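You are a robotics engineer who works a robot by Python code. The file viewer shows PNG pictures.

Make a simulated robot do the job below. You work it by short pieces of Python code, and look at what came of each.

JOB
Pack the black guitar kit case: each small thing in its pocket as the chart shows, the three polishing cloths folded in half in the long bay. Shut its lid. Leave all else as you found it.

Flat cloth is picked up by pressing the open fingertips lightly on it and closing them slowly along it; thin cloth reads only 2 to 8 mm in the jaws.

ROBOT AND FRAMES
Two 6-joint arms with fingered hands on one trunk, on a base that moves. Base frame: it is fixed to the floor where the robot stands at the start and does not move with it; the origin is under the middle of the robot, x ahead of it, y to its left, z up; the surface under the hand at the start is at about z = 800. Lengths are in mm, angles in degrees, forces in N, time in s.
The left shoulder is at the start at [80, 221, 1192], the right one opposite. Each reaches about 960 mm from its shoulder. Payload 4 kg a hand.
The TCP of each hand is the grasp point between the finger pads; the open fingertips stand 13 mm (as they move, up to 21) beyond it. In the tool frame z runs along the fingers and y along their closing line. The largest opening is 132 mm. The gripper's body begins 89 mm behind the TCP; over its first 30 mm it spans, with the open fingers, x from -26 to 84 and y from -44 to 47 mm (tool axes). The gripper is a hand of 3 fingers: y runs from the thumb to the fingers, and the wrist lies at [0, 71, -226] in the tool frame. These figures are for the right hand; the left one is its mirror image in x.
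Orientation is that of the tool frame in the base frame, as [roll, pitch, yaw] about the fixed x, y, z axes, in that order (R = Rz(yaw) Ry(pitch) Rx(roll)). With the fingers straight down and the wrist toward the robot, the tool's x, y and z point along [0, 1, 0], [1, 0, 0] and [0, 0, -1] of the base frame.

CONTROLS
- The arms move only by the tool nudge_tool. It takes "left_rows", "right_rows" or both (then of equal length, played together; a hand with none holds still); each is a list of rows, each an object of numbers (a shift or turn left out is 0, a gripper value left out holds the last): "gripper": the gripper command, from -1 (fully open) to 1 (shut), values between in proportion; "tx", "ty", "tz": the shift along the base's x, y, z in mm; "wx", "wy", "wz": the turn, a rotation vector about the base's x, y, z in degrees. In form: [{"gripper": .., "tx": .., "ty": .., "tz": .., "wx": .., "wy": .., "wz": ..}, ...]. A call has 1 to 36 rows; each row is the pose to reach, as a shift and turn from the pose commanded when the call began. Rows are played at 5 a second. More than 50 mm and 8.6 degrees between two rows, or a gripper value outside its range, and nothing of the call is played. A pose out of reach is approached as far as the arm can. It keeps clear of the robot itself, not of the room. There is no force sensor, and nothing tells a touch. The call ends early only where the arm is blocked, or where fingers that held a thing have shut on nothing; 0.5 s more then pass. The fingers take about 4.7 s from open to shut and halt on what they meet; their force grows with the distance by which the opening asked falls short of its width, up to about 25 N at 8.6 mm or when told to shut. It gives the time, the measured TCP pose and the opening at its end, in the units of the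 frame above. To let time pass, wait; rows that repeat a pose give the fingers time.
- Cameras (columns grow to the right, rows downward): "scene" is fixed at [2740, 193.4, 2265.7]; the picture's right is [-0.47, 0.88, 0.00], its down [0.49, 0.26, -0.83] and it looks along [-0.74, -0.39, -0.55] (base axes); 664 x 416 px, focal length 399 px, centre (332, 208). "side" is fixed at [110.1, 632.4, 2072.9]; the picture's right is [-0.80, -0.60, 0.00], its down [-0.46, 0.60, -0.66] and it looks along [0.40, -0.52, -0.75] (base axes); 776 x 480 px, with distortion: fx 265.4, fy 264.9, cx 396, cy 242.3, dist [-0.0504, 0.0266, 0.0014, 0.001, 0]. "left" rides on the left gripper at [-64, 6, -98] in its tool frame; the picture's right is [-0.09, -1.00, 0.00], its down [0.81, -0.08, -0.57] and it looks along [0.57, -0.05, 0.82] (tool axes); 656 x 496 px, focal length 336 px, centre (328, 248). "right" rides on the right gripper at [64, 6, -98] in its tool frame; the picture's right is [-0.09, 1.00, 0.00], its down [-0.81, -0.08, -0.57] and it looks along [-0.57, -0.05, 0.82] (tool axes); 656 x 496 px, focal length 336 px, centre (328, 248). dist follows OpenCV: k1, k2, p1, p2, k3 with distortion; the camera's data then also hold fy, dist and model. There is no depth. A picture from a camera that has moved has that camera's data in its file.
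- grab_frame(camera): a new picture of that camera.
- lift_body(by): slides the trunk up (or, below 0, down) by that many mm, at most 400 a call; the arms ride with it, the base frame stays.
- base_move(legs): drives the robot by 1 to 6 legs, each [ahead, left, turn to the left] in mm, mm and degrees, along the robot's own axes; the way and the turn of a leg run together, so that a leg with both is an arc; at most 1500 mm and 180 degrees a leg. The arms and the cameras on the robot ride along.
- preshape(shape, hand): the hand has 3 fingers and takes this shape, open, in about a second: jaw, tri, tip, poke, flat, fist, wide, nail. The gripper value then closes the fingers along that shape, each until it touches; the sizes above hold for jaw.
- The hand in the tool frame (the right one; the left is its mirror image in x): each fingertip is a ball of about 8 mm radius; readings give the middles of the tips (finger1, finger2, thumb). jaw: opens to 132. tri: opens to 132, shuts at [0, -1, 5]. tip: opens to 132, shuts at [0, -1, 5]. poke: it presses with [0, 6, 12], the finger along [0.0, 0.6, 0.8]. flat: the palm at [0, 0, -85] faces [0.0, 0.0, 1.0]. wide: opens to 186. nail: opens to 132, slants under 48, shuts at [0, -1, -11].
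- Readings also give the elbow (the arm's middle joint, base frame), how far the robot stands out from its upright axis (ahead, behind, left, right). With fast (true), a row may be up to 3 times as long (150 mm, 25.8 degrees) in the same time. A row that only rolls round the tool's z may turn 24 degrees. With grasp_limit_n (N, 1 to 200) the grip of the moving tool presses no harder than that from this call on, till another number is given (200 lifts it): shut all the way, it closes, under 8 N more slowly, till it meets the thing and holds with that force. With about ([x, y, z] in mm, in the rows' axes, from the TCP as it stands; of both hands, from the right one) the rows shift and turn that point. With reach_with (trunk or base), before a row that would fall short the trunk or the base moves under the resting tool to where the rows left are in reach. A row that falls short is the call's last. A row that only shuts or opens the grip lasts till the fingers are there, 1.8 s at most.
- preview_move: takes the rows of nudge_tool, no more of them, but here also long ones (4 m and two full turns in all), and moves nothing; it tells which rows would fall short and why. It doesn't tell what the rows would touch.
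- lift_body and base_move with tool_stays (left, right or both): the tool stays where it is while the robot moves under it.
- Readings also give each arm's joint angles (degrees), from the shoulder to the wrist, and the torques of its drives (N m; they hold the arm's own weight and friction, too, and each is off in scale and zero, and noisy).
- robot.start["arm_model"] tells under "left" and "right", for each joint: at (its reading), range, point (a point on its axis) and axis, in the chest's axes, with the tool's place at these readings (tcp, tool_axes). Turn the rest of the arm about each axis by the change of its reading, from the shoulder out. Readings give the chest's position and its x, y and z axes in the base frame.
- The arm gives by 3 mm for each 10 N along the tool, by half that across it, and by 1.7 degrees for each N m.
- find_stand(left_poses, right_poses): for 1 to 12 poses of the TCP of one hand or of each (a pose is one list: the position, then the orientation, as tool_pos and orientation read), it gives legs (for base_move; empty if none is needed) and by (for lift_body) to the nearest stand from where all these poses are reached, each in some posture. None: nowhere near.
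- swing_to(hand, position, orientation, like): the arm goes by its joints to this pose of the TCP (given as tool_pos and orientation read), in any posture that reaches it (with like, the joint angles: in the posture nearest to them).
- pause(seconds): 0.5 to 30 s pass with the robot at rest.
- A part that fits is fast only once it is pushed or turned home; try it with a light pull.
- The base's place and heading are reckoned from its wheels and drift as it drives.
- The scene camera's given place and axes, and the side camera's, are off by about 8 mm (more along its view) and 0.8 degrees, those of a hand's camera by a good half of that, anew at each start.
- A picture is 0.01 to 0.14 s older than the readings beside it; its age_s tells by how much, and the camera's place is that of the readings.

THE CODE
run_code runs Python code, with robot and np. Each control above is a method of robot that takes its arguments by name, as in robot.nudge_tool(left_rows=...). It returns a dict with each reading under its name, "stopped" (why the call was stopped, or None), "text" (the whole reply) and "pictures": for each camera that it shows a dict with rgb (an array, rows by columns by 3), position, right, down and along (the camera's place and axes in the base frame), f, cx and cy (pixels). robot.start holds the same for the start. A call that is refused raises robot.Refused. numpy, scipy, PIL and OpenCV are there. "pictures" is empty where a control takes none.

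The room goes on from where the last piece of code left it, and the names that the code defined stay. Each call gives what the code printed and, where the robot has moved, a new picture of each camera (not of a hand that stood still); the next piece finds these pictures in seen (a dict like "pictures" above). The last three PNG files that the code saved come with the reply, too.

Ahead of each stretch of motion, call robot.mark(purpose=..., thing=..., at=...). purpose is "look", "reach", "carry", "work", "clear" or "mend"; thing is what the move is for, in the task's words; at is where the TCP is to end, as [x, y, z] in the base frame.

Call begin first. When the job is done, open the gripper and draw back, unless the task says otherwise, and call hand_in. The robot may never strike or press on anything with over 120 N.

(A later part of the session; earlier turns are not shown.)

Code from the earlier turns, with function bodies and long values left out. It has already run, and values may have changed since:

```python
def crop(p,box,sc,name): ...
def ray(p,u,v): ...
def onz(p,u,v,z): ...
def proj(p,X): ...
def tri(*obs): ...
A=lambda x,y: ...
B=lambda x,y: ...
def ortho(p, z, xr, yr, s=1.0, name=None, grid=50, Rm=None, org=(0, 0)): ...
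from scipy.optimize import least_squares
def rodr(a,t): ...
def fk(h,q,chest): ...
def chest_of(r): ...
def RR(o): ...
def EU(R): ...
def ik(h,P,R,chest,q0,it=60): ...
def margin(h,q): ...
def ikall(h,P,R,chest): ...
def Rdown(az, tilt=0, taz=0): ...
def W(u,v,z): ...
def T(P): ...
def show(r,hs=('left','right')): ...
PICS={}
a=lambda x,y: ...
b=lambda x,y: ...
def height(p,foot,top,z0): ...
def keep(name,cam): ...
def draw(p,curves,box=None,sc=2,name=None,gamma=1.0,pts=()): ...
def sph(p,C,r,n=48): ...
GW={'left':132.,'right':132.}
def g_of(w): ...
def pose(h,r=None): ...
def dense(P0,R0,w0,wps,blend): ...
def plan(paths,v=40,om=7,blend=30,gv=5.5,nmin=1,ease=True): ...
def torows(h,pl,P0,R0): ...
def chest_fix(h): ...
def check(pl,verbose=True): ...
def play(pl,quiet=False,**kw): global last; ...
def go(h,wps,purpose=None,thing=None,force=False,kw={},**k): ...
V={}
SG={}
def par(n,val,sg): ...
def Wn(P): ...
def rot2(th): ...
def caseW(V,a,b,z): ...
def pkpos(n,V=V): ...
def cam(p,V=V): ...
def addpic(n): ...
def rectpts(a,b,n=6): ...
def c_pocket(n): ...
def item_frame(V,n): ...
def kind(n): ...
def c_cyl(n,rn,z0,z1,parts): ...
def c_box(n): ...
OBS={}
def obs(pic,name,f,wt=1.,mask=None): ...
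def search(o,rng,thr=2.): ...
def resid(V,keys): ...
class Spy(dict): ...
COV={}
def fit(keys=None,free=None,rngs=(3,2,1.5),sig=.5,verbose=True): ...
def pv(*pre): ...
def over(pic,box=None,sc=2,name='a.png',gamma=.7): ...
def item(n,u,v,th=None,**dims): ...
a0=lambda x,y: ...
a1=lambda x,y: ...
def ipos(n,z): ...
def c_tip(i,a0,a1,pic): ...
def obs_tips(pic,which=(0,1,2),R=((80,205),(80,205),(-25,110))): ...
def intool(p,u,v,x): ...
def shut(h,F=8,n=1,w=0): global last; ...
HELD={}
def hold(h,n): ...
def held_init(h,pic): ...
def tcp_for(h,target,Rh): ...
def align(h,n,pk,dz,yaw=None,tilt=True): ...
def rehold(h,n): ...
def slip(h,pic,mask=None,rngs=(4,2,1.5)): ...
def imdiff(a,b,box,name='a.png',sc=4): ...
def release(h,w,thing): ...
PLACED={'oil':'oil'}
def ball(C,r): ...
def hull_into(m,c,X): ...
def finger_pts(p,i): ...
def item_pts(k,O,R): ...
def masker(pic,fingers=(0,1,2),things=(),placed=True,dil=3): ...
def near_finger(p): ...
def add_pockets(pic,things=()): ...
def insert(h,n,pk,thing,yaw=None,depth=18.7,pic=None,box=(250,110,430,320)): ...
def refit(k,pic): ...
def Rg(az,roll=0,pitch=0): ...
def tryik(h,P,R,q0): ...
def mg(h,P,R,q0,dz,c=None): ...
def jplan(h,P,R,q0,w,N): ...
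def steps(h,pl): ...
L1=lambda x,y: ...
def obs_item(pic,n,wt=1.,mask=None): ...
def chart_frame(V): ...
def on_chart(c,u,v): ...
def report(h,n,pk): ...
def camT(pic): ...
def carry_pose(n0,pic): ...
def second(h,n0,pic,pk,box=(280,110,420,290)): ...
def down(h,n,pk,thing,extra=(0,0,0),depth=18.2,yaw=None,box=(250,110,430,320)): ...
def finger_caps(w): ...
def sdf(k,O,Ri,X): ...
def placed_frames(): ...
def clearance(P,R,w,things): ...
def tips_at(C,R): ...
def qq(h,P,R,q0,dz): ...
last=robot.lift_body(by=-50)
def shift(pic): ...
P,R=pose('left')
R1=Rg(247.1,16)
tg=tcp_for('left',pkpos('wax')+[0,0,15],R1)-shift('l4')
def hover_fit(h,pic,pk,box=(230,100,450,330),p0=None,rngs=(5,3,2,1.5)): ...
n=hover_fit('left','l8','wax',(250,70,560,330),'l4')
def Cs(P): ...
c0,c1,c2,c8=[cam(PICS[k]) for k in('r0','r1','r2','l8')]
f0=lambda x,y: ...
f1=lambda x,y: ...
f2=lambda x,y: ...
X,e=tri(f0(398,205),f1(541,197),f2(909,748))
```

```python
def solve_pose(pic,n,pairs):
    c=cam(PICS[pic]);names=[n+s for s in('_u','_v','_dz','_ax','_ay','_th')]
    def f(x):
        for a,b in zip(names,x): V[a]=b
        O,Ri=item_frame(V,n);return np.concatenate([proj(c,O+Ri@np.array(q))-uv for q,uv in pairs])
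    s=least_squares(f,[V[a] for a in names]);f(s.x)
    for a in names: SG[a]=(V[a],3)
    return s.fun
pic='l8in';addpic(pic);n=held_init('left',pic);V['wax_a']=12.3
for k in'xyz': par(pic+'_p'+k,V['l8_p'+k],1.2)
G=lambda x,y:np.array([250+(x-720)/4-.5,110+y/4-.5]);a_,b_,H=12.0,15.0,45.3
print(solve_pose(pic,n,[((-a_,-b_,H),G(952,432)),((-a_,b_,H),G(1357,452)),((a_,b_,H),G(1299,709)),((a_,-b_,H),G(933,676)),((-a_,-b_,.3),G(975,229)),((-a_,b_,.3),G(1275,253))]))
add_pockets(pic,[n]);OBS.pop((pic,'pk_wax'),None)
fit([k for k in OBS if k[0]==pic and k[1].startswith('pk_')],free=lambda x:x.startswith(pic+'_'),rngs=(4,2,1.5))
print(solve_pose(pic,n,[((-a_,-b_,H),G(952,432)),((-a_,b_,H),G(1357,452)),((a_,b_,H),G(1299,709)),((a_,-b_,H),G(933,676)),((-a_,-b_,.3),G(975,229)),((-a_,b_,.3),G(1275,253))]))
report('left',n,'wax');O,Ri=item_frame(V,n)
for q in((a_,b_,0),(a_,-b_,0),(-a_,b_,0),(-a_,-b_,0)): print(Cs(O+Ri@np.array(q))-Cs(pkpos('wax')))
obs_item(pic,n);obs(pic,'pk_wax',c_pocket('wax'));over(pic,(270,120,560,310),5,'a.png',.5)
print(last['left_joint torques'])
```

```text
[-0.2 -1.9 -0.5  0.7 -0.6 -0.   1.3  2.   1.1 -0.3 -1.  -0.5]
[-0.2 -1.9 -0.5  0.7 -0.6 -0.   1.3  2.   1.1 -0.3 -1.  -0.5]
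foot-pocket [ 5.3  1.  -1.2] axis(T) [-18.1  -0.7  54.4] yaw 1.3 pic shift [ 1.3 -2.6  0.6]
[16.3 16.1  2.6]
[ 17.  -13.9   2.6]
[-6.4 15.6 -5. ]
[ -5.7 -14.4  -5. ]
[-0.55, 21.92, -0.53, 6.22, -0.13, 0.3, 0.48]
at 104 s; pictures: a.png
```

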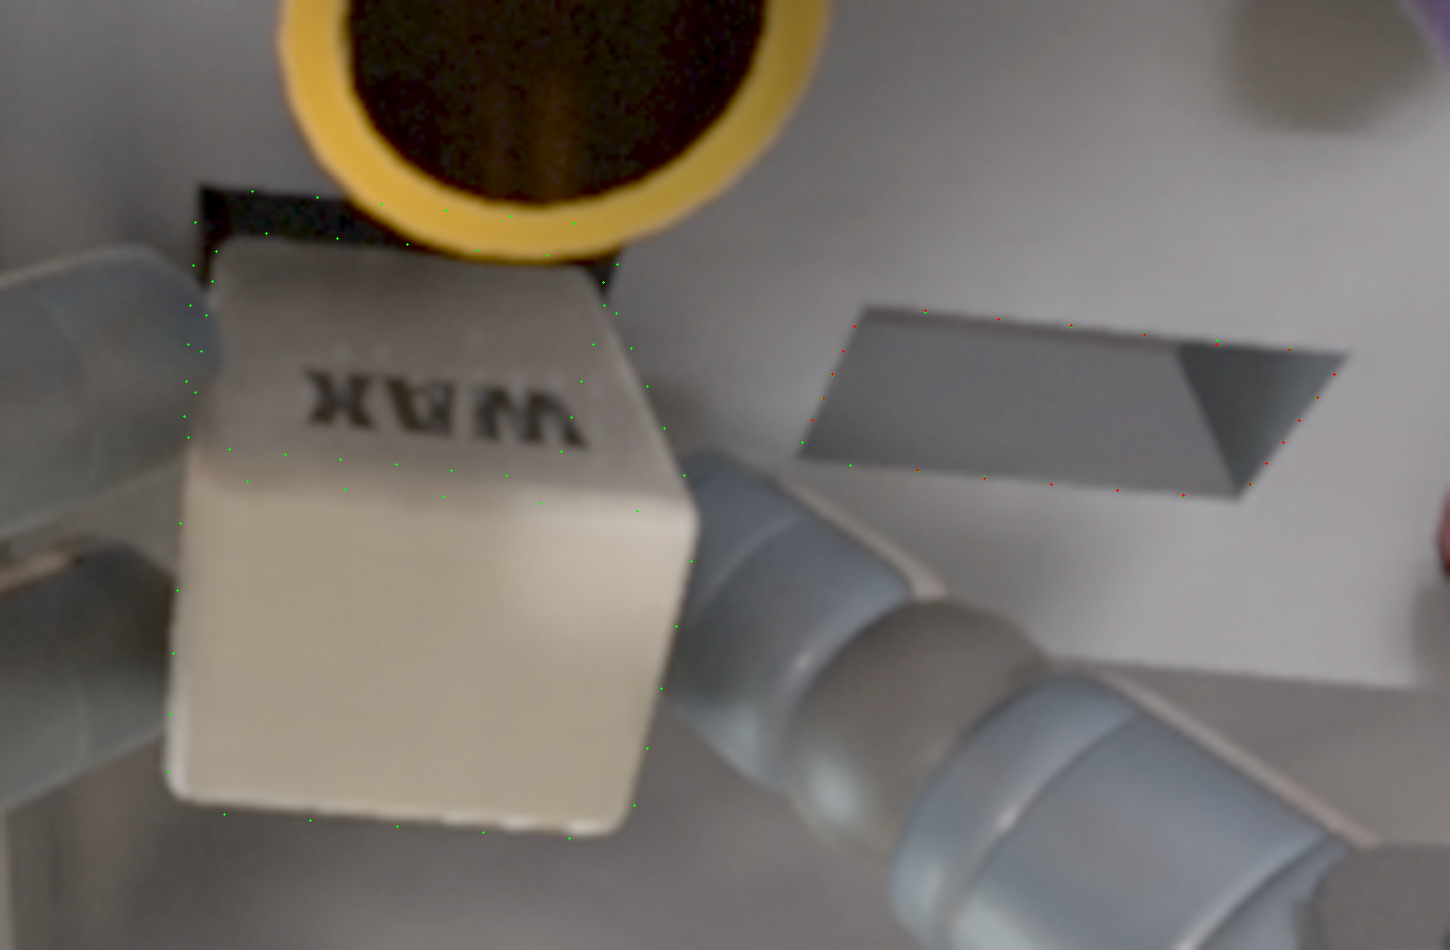

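```python
rehold('left',n)
Pt,Rq=align('left',n,'wax',3,0);print(T(Pt),T(Rq[:,2]).round(2),HELD['left']['O'])
for dz in(0,-30,-50,-70,-90):
    print(dz,*[qq('left',Pt+[0,0,z],Rq,last['left_joint angles'],dz) for z in(8,0,-12,-21)])
print(clearance(Pt+[0,0,-21],Rq,38,placed_frames()))
```

```text
[622.5   2.1 859. ] [-0.1 -0.  -1. ] [ 1.4 -0.  28.5]
0 - - - -
-30 - - - -
-50 - - - -
-70 - - - -
-90 - - - -
{}
at 104 s; pictures: none, as the robot has not moved
```

```python
def rel(h,rows,purpose,thing,**kw):
    """rows: shifts in the table frame from the commanded pose"""
    global last
    P,R=pose(h);robot.mark(purpose=purpose,thing=thing,at=(P+W(*rows[-1][:3])).round(1).tolist())
    rr=[dict(zip(('tx','ty','tz'),[round(float(x),2) for x in W(*r[:3])]),gripper=g_of(GW[h])) for r in rows]
    last=robot.nudge_tool(**{h+'_rows':rr},**kw);print('t',last['clock'],last['stopped'],'moved',T(pose(h)[0]-P),'T',T(pose(h)[0]),'w',last[h+'_gripper_width'])
rel('left',[(-.5,0,3),(-2.5,-.5,4.5),(-5.2,-1,4.5)],'mend','wax')
def waxfit(pic,prev,rngs=(4,2,1.5)):
    keep(pic,'left');addpic(pic)
    for k in'xyz': par(pic+'_p'+k,V[prev.split('@')[1]+'_p'+k],.8)
    n=carry_pose(prev,pic);add_pockets(pic,[n])
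    fit([k for k in OBS if k[0]==pic and k[1].startswith('pk_')],free=lambda x:x.startswith(pic+'_'),rngs=(3,2,1.5))
    n=carry_pose(prev,pic);SG[n+'_ax']=(V[n+'_ax'],4);SG[n+'_ay']=(V[n+'_ay'],4)
    obs_item(pic,n,mask=masker(pic,fingers=(0,),placed=True,dil=1))
    if rngs: fit([(pic,n)],free=lambda x:'@'+pic in x,rngs=rngs)
    report('left',n,'wax');O,Ri=item_frame(V,n)
    for q in((12.3,15.2,0),(12.3,-15.2,0),(-12.3,15.2,0),(-12.3,-15.2,0)): print(Cs(O+Ri@np.array(q))-Cs(pkpos('wax')))
    obs(pic,'pk_wax',c_pocket('wax'));over(pic,(270,120,560,310),5,'a.png',.5);return n
n=waxfit('l9',n)
```

```text
t 104.6 None moved [-4.5 -0.5  1.4] T [614.4   2.3 854.8] w 29.0
foot-pocket [ 0.6 -1.3 -0.7] axis(T) [-16.8   1.3  54.8] yaw 0.8 pic shift [ 1.9 -2.7  0.4]
[12.3 14.   2.4]
[ 12.4 -16.4   3.4]
[-11.2  13.7  -4.7]
[-11.1 -16.7  -3.8]
at 105 s; pictures: scene, left, side, a.png
```

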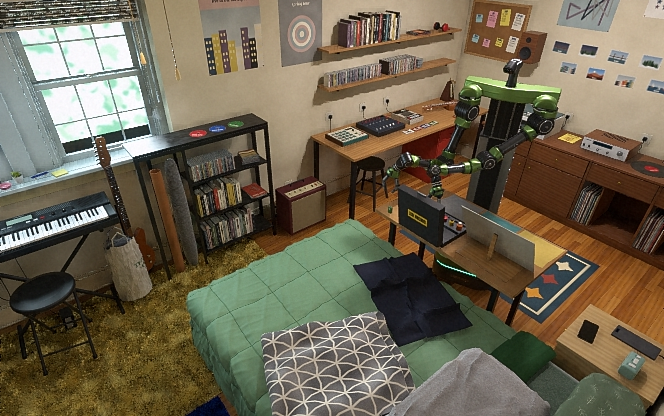

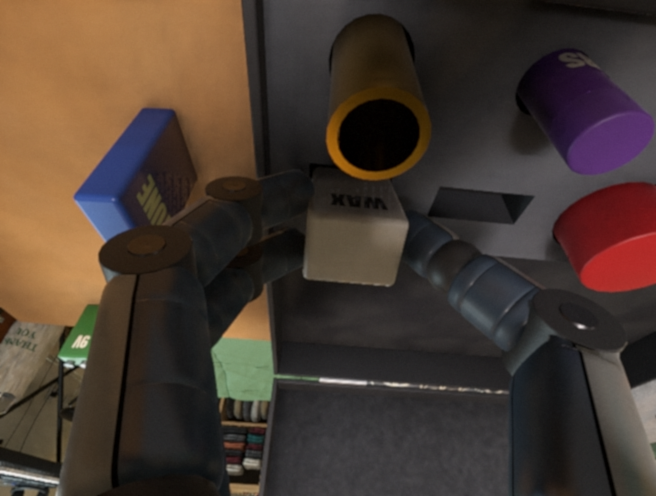

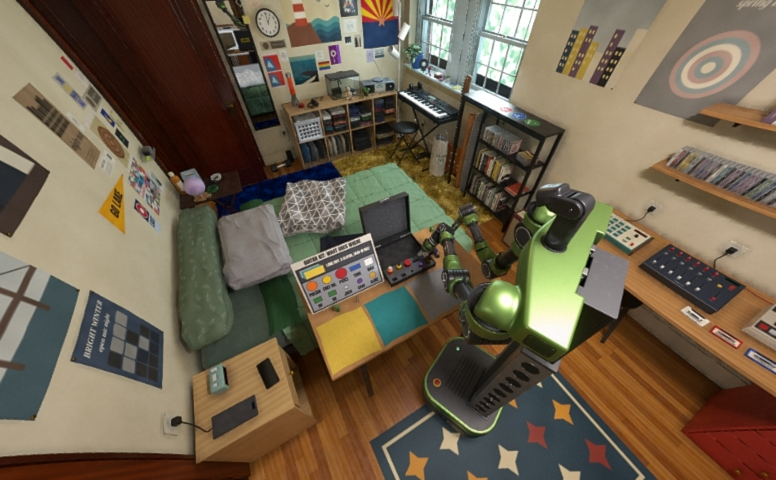

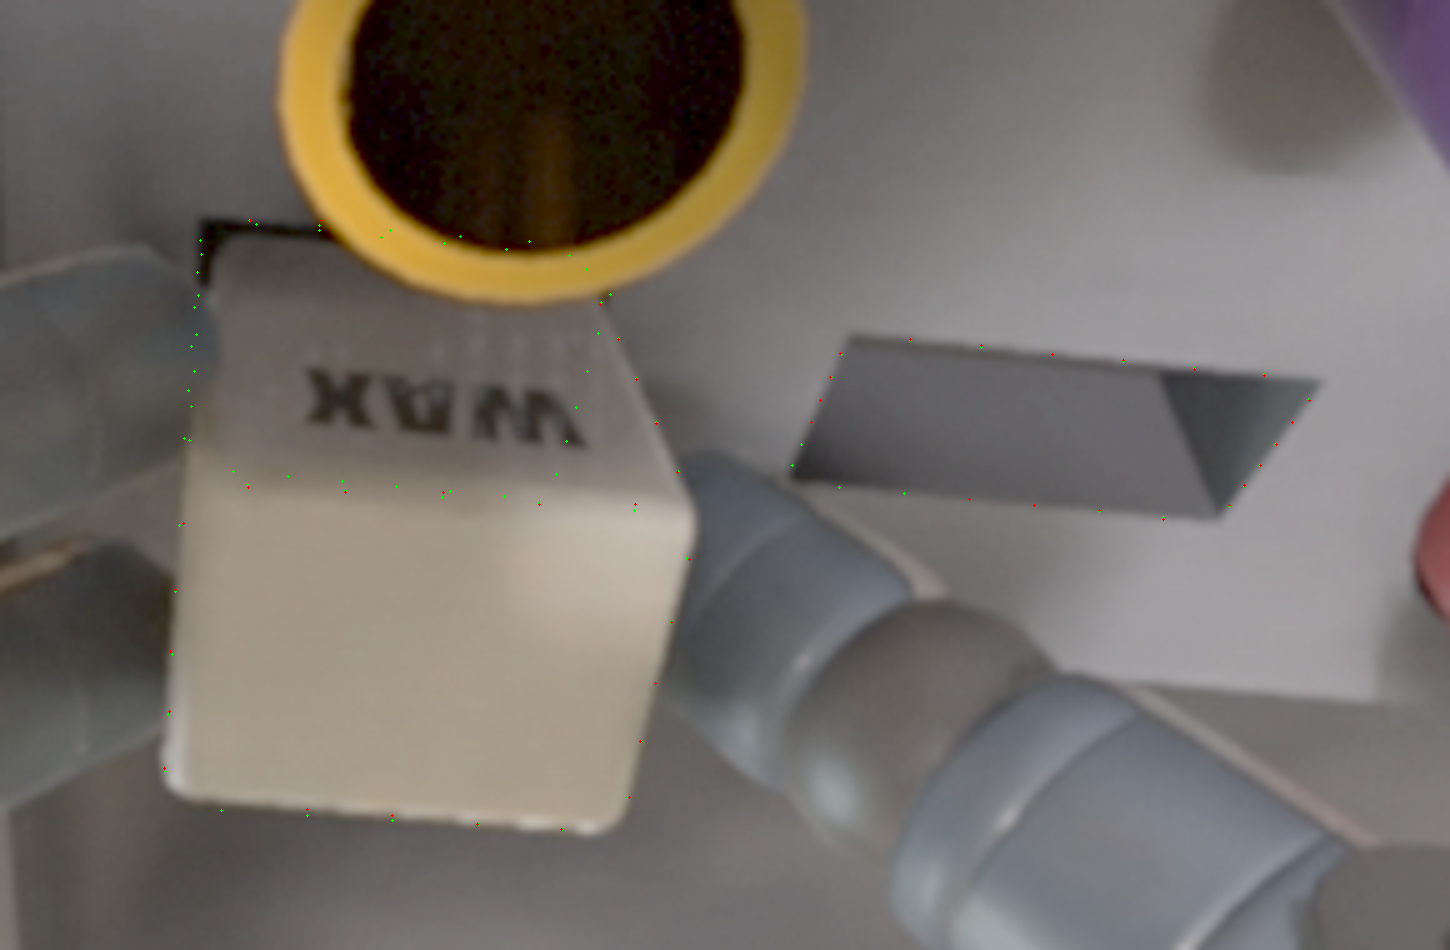

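```python
rel('left',[(-1.6,-.3,-.5),(-1.6,-.3,-3),(-.7,-.3,-6)],'mend','wax',grasp_limit_n=4)
keep('l10','left');imdiff('l9','l10',(270,120,450,310));print(last['left_joint torques'])
```

```text
t 105.5 None moved [-0.9 -0.9 -5. ] T [613.5   1.3 849.8] w 27.5
[-1.64, 23.19, -0.32, 7.47, -0.23, -0.41, 0.23]
at 106 s; pictures: scene, left, side, a.png
```

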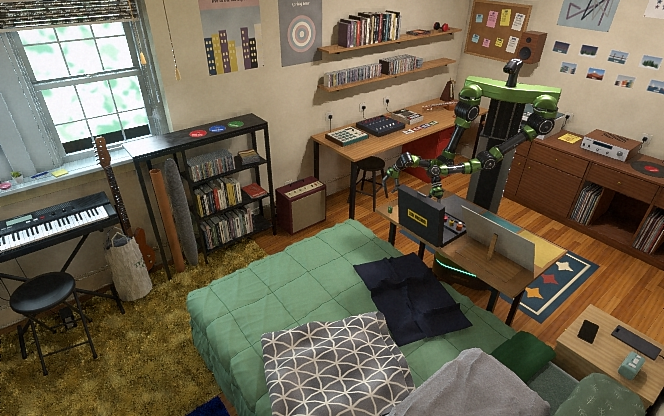

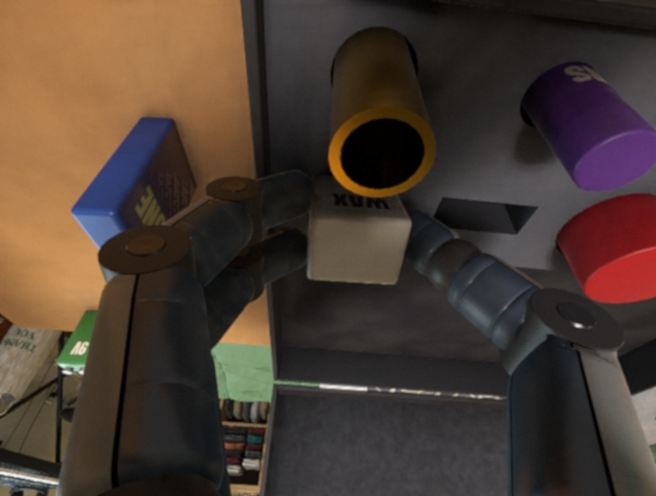

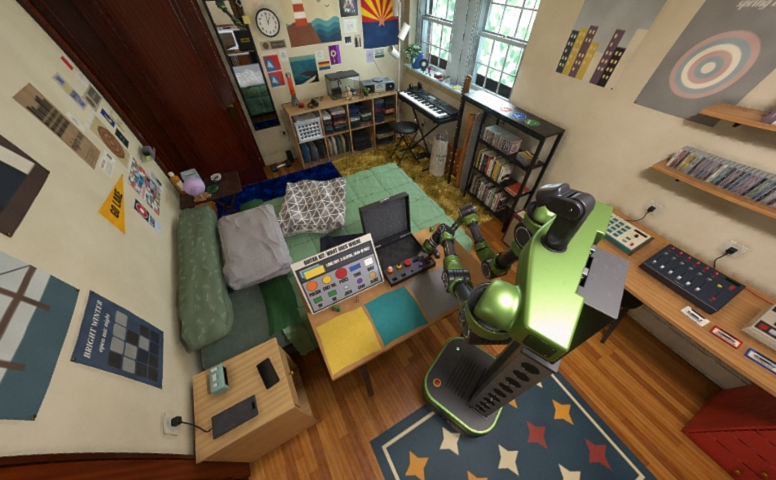

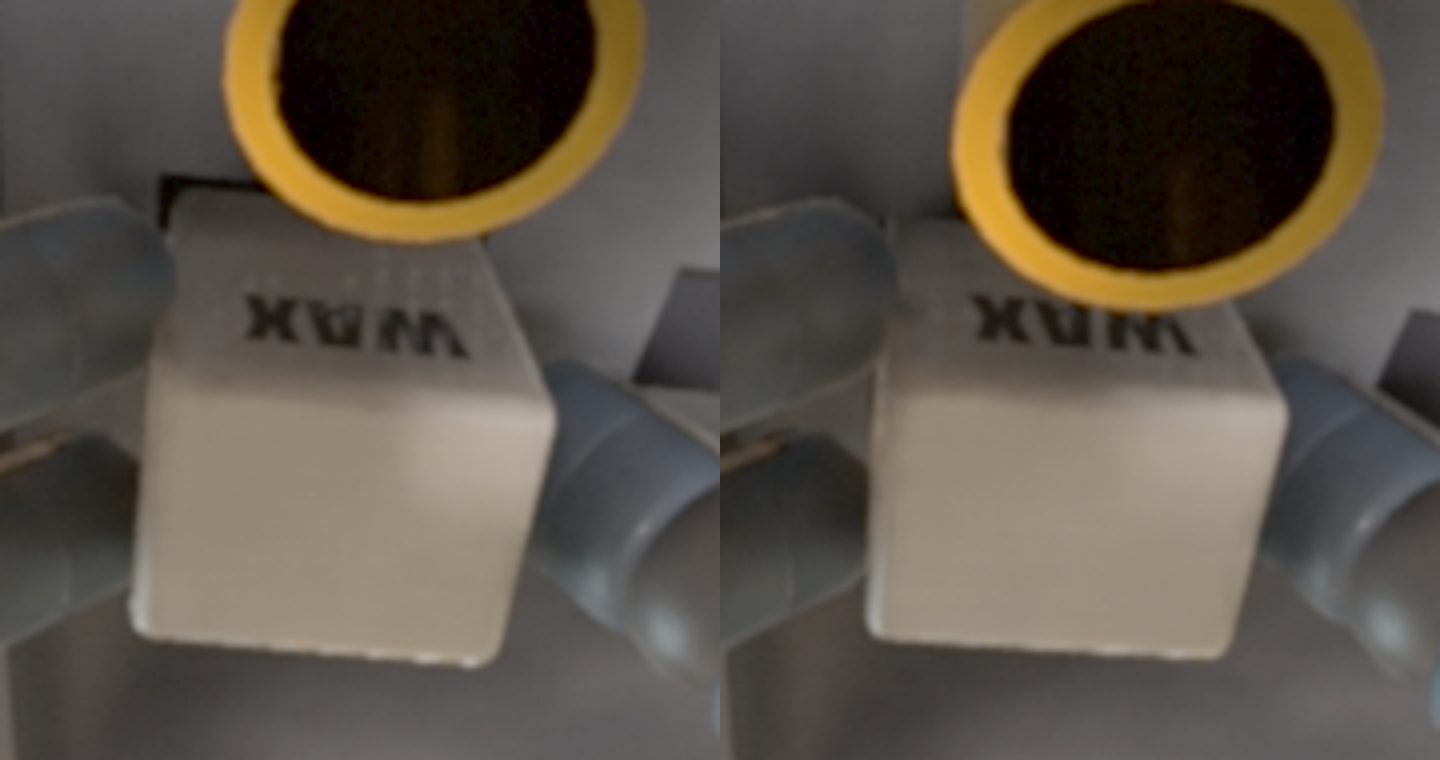

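```python
rel('left',[(2.5,.3,1.2),(5,.6,2),(7.6,.7,2.6)],'mend','wax')
keep('l11','left');imdiff('l10','l11',(270,120,450,310));print(last['left_joint torques'])
```

```text
t 106.5 None moved [6.9 1.2 2. ] T [620.4   2.6 851.8] w 27.2
[-0.72, 24.49, -0.32, 7.65, -0.53, -0.26, 0.38]
at 107 s; pictures: scene, left, side, a.png
```

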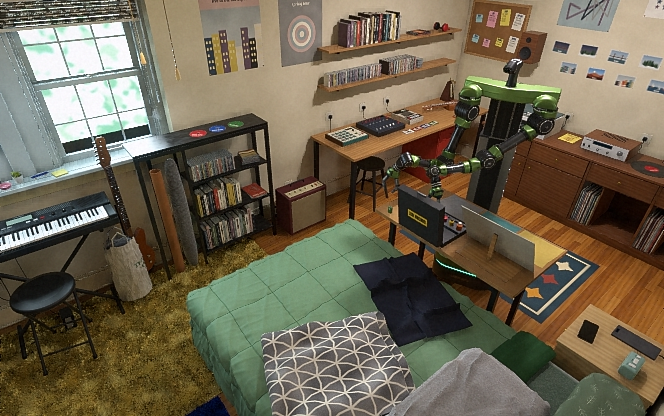

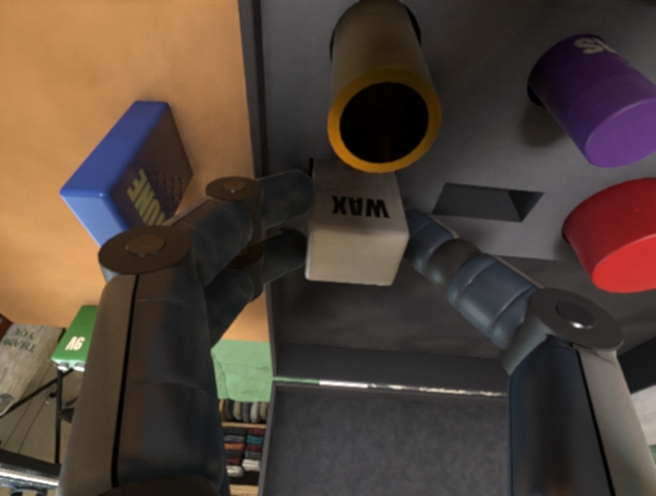

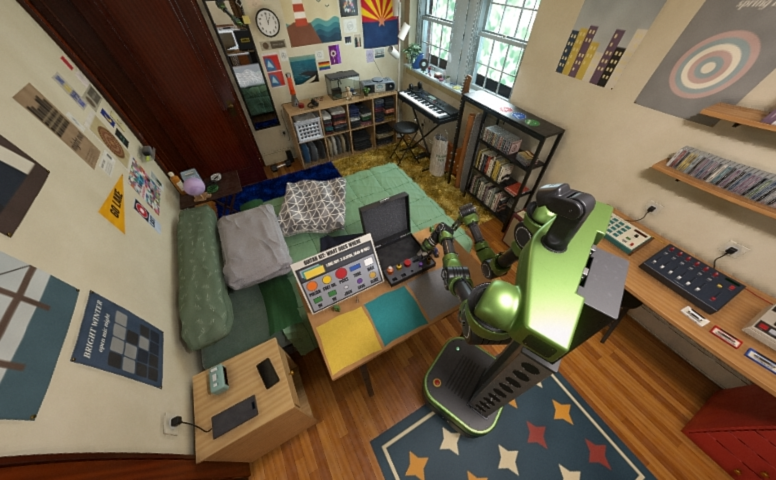

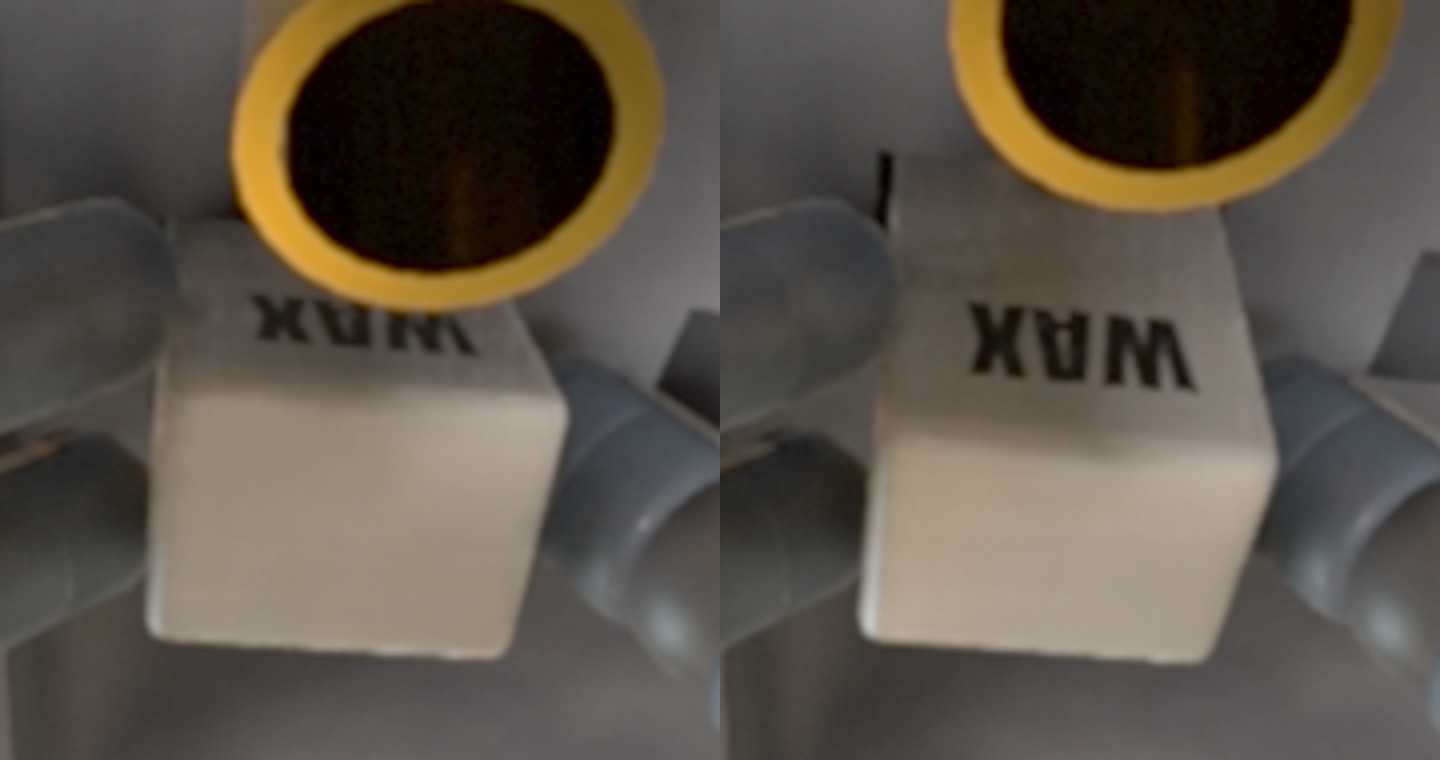

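```python
rel('left',[(-.3,-.4,-2.5),(-.3,-.6,-5),(-.3,-.6,-6.5)],'mend','wax')
keep('l12','left')
release('left',38,'wax')
keep('l13','left');imdiff('l12','l13',(270,120,450,310))
```

```text
t 107.5 None moved [ 0.8 -0.5 -6.1] T [621.2   2.  845.7] w 27.2
t 109.2 stopped None w 37.0 tips [[-11.7, 26.4, 4.7], [11.9, 25.6, 5.2], [0.0, -28.5, 5.0]] T [621.2   2.5 845.7]
at 110 s; pictures: scene, left, side, a.png
```

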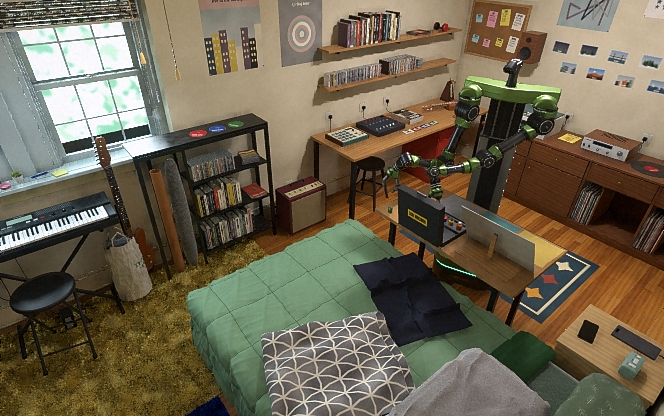

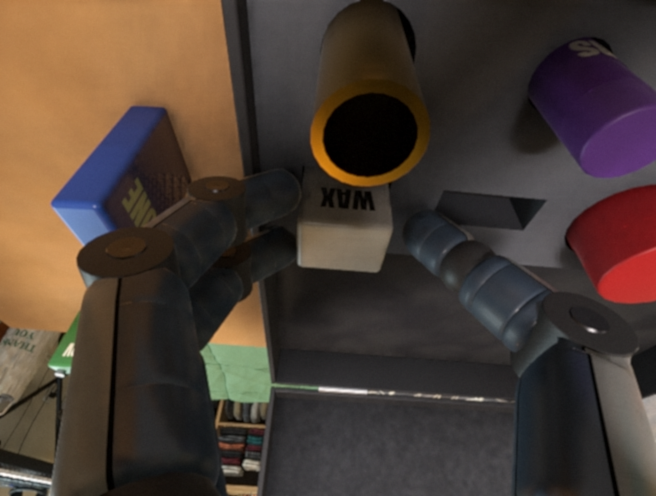

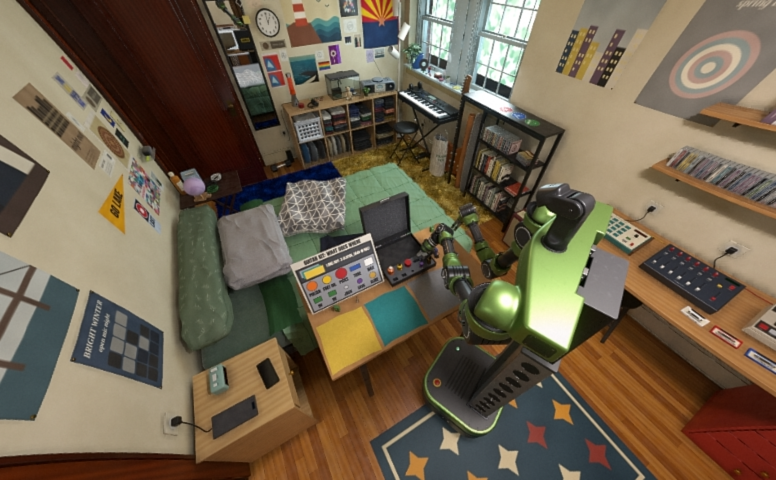

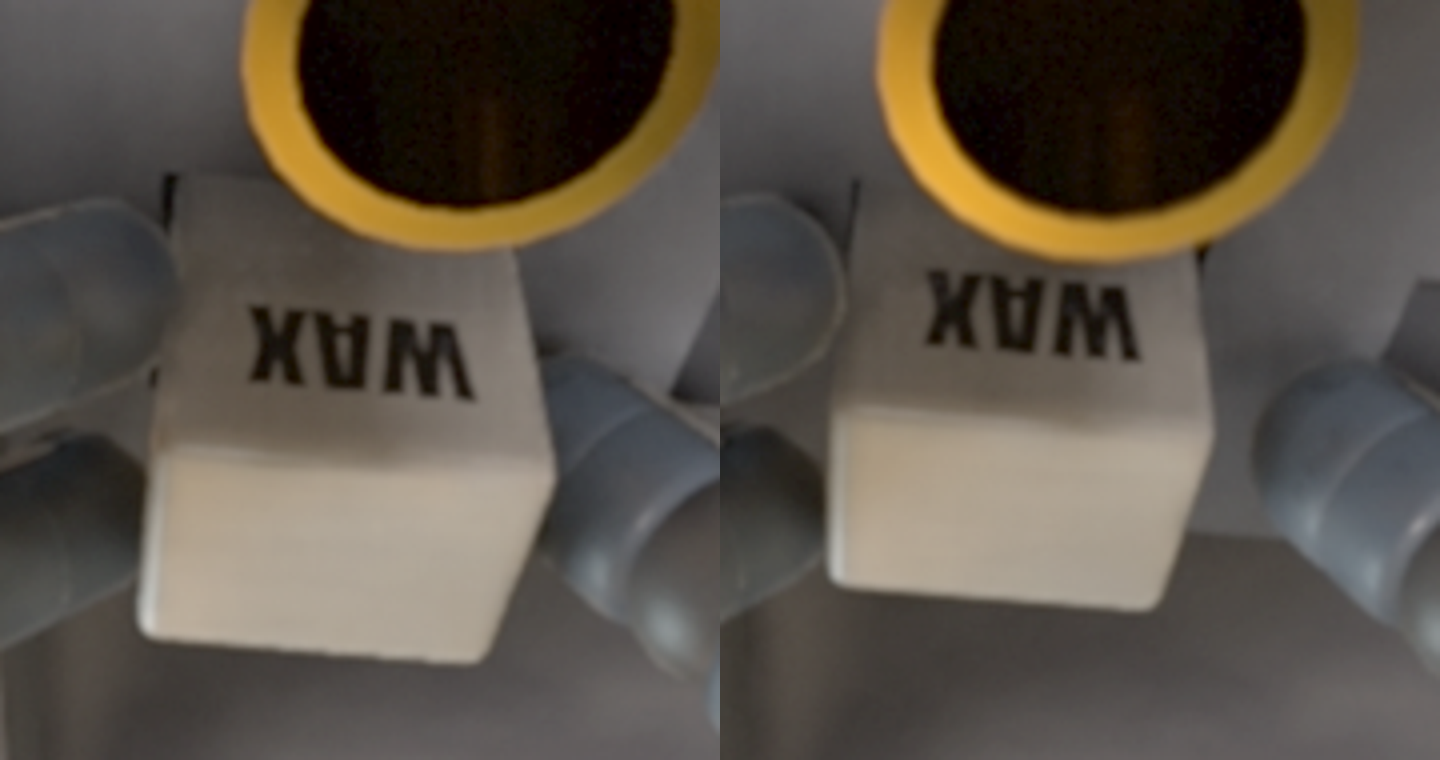

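```python
PLACED['wax']='wax'
OLD={k:OBS.pop(k) for k in list(OBS) if k[1].startswith('pk_')}
CASE0={k:V[k] for k in('cu','cv','cth')}
P,R=pose('left')
go('left',[(P+W(-3,0,55),R,38),(W(560,150,925),Rg(232,12),38)],'clear','wax',blend=25,v=36)
p=keep('l14','left');addpic('l14')
for k in'xyz': par('l14_p'+k,V['l8_p'+k]*.7,.05)
SG['cu']=(V['cu'],4);SG['cv']=(V['cv'],4);SG['cth']=(V['cth'],1.5)
add_pockets('l14');print([k for k in OBS if k[0]=='l14'])
fit([k for k in OBS if k[0]=='l14'],free=lambda x:x in('cu','cv','cth'),rngs=(8,5,3,2));pv('cu','cv','cth');print(CASE0)
over('l14',None,2,'a.png',.6)
```

```text
left 8 rows; margin 12 err 0.0 elbow z 1038 q [ -40.2   25.3    0.    90.   -41.7 -100.8  -96.8]
t 111.9 stopped: None
  left T [559.5 148.6 924.7] miss [-1.  -1.1 -0.3] [-0.  -0.2  0. ] w 36.2 q [ -40.   25.    0.   90.  -42. -101.  -96.]
[('l14', 'pk_9Va'), ('l14', 'pk_9Vb'), ('l14', 'pk_jack')]
('l14', 'pk_9Vb') 24 med 0.73
('l14', 'pk_jack') 24 med 0.85
cu 591.14(0.11)  cv 112.47(0.07)  cth 1.41(0.07)
{'cu': np.float64(594.1474000331007), 'cv': np.float64(115.30546318829315), 'cth': np.float64(1.1114874203048153)}
at 112 s; pictures: scene, left, side, a.png
```

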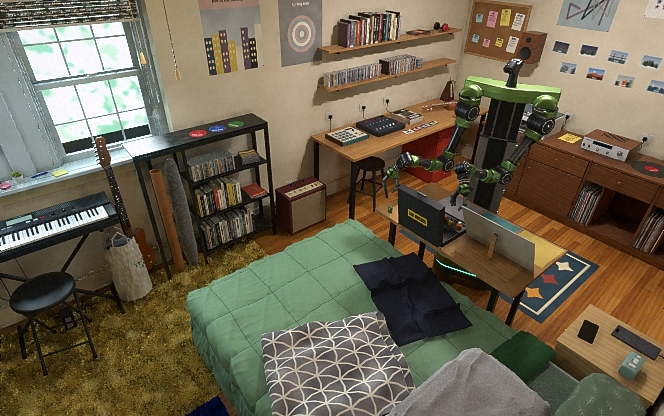

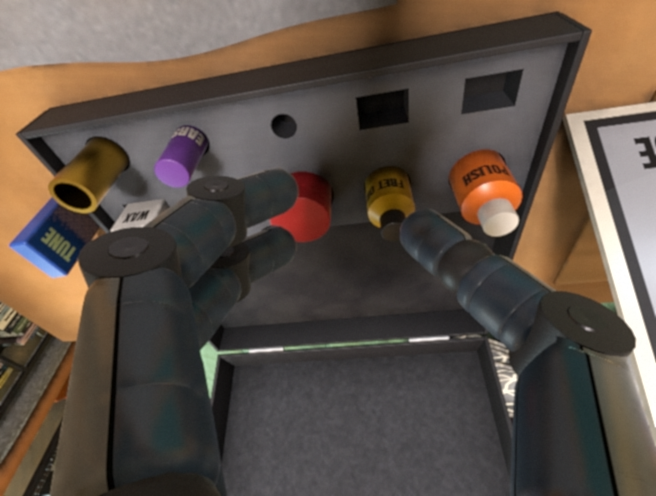

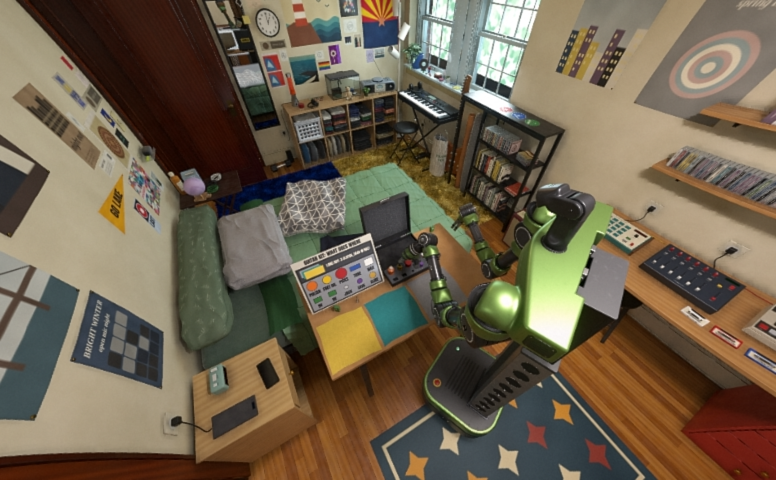

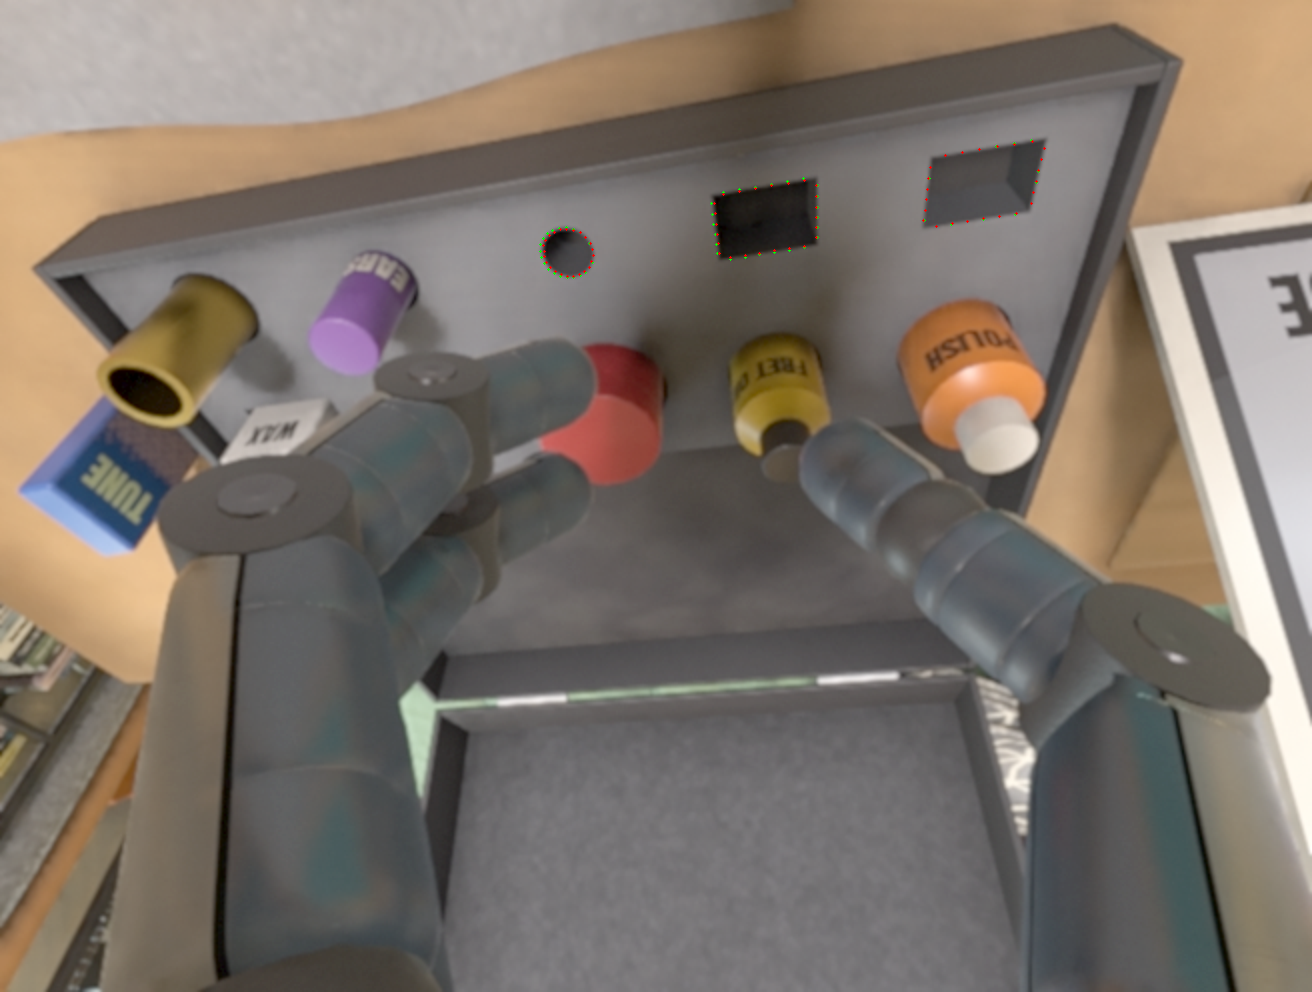

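```python
class View:
    def __init__(s,V,m): s.V=V;s.m=m
    def __getitem__(s,k): return s.V[s.m.get(k,k)]
    def get(s,k,d=None): return s.V.get(s.m.get(k,k),d)
    def __contains__(s,k): return s.m.get(k,k) in s.V
def aged(f,suf):
    m={k:k+suf for k in('cu','cv','cth')}
    return lambda V,c:f(View(V,m),c)
for k,x in CASE0.items(): par(k+'0',x,5)
for k,o in OLD.items():
    if k[0] in('l9','l8in','l5'): continue
    o=dict(o);o['f']=aged(o['f'],'0');OBS[k]=o
par('rim_z',835.8,1);par('out_a',-51,1.5);par('out_b',149,1.5);par('in_b',146,1.5);par('foam_a',57,1.5)
def c_line(fn,n=14):
    def f(V,c):
        A,Bq=fn(V);s=np.linspace(0,1,n)[:,None];X=np.array(A)+(np.array(Bq)-np.array(A))*s;Y=X+(np.array(Bq)-np.array(A))*1e-3
        return caseW(V,X[:,0],X[:,1],X[:,2]),caseW(V,Y[:,0],Y[:,1],Y[:,2])
    return f
LINES={'front_foot':lambda V:((V['out_a'],-140,V['zt']),(V['out_a'],140,V['zt'])),
 'right_foot':lambda V:((-45,-V['out_b'],V['zt']),(150,-V['out_b'],V['zt'])),
 'left_top':lambda V:((-45,V['out_b'],V['rim_z']),(150,V['out_b'],V['rim_z'])),
 'right_top':lambda V:((-45,-V['out_b'],V['rim_z']),(150,-V['out_b'],V['rim_z'])),
 'foam_back':lambda V:((V['foam_a'],-135,V['cz']),(V['foam_a'],135,V['cz']))}
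def add_lines(pic,names,suf='',mk=None):
    mk=mk or masker(pic)
    for nm in names:
        f=c_line(LINES[nm]);obs(pic,'ln_'+nm,aged(f,suf) if suf else f,.5,mk)
for pic in('r0','r1','r2'): add_lines(pic,('front_foot','right_foot','foam_back')+(('left_top',) if pic=='r1' else ()),'0',masker(pic,placed=False,things=['tuner']))
add_lines('l14',('front_foot','left_top','right_top','foam_back'))
add_lines('l8',('right_top','foam_back'),'0',masker('l8',things=['wax@l8']))
for pic in('l4','l8','l14'):
    for k in'xyz': SG[pic+'_p'+k]=(0,2.)
keys=[k for k in OBS if '@' not in k[1] and k[0] not in('l9','l8in','l5') and OBS[k]['wt']>.01]
fit([k for k in keys if k[0]=='l14'],free=lambda x:x.startswith('l14_p'),rngs=(4,3),verbose=0)
fit(keys,rngs=(2.5,1.5),verbose=0)
pv('right','left','c','pitch','gap','zt','rim','out','foam','l4_p','l8_p','l14_p','l1_p','l2_p','l6_p');pv('pk_');pv('9V','jack','tuner_')
over('l14',(0,0,656,280),2.4,'a.png',.6)
```

```text
left_tx -7.63(0.27)  left_rx -0.11(0.09)  left_ty 1.78(0.27)  left_ry 0.06(0.09)  left_tz -3.70(0.43)  left_rz 0.06(0.07)  right_tx -2.56(0.20)  right_rx -0.07(0.04)  right_ty -2.52(0.20)  right_ry -0.50(0.05)  right_tz -0.98(0.39)  right_rz -0.18(0.05)  cu 591.49(1.82)  cv 114.24(1.81)  cth 1.41(0.12)  cz 826.44(0.38)  pitch 57.14(0.06)  gap 52.11(0.06)  zt 801.94(0.41)  l1_px 0.07(0.28)  l1_py 0.09(0.27)  l1_pz 0.44(0.29)  l2_px -0.41(0.30)  l2_py -0.33(0.28)  l2_pz 0.02(0.32)  ch_u 584.00(-1.00)  ch_th 1.00(-1.00)  ch_lean 25.00(-1.00)  l4_px 0.72(0.42)  l4_py -1.27(0.41)  l4_pz 0.22(0.49)  l6_px 0.33(0.28)  l6_py 0.24(0.27)  l6_pz -0.27(0.28)  l8_px 1.13(0.42)  l8_py -2.04(0.37)  l8_pz -0.05(0.44)  l14_px 0.71(1.79)  l14_py -0.03(1.79)  l14_pz 0.96(0.46)  cu0 594.54(0.21)  cv0 115.90(0.28)  cth0 1.11(0.05)  rim_z 836.24(0.46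)  out_a -51.56(0.14)  out_b 149.35(0.22)  foam_a 57.38(0.16)
pk_polish_a 17.66(0.09)  pk_oil_a 15.36(0.08)  pk_picks_a 20.71(0.04)  pk_tuner_a 8.61(0.04)  pk_tuner_b 20.12(0.05)  pk_wax_a 13.68(0.05)  pk_wax_b 16.65(0.05)  pk_9Va_a 9.63(0.05)  pk_9Va_b 14.13(0.06)  pk_9Vb_a 9.71(0.04)  pk_9Vb_b 14.20(0.04)  pk_jack_a 7.55(0.04)  pk_ears_a 10.36(0.04)  pk_slide_a 12.92(0.03)
tuner_u 626.94(0.24)  tuner_v -80.38(0.27)  tuner_th 5.27(0.19)  tuner_a 18.36(0.08)  tuner_b 6.95(0.04)  tuner_h 56.65(0.15)  9V_u 798.43(0.40)  9V_v -174.34(0.35)  9V_th 6.28(0.34)  9V_a 7.81(0.07)  9V_b 12.75(0.05)  9V_h 44.13(0.19)  9V2_u 548.50(0.40)  9V2_v 577.59(0.31)  9V2_th -39.69(0.51)  9V2_a 8.12(0.06)  9V2_b 12.61(0.12)  9V2_h 44.00(0.17)  jack_u 542.17(0.47)  jack_v 464.80(0.38)  jack_r 6.43(0.08)  jack_h1 25.89(0.36)  jack_rc 3.03(0.09)  jack_h2 28.98(5.00)  jack_h 57.00(5.00)
at 112 s; pictures: a.png
```

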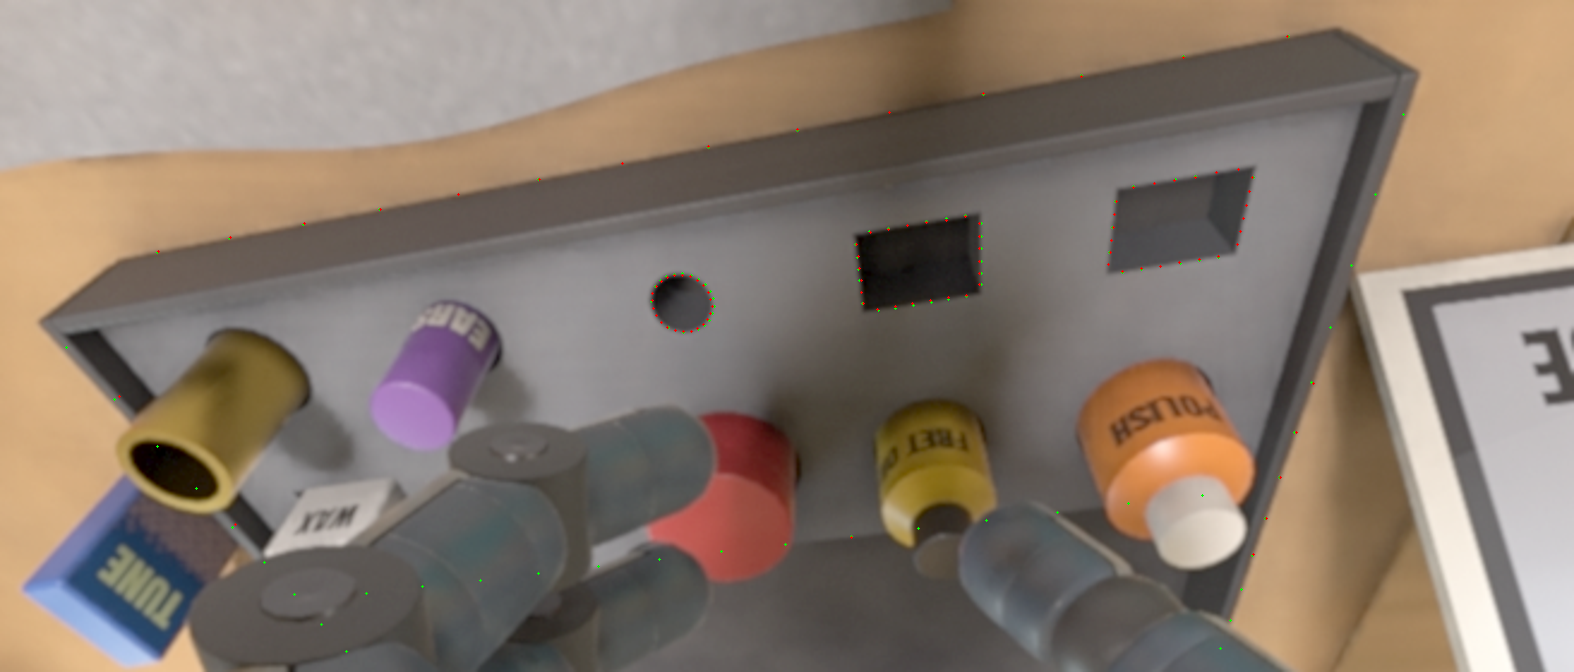

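```python
RB=Rg(V['9V2_th']+246,5);Ph=tips_at(ipos('9V2',873),RB)
go('left',[(W(535,480,925),Rg(214,6),36),(Ph+[0,0,25],RB,36),(Ph,RB,36)],'reach','9V battery',blend=30,v=42)
p=keep('l15','left');addpic('l15')
mk=masker('l15');obs_item('l15','9V2',mask=mk);obs_item('l15','jack',mask=mk)
fit([k for k in OBS if k[0]=='l15'],free=lambda x:x.startswith('l15'),rngs=(4,3))
fit([k for k in OBS if k[1].split('_')[0] in('9V2','jack')],free=lambda x:x.startswith(('l15','jack','9V2')),rngs=(3,2,1.5));pv('9V2','jack','l15_p')
over('l15',(220,100,470,300),5,'a.png',.8)
```

```text
left 13 rows; margin 14 err 0.0 elbow z 1023 q [   7.3   32.2    0.    71.5   -9.3  -63.8 -157.8]
t 115.0 stopped: None
  left T [547.7 579.  877.9] miss [0.1 1.3 0.3] [0.1 0.2 0.1] w 35.8 q [   7.   32.    0.   72.  -10.  -64. -158.]
9V2_u 548.49(0.11)  9V2_v 577.63(0.08)  9V2_th -39.60(0.34)  9V2_a 8.06(0.05)  9V2_b 12.66(0.06)  9V2_h 43.75(0.14)  jack_u 542.18(0.20)  jack_v 464.79(0.11)  jack_r 6.42(0.07)  jack_h1 25.86(0.35)  jack_rc 3.03(0.08)  jack_h2 29.00(5.00)  jack_h 57.00(5.00)  l15_px -0.12(0.20)  l15_py -0.22(0.21)  l15_pz 0.28(0.30)
at 115 s; pictures: scene, left, side, a.png
```

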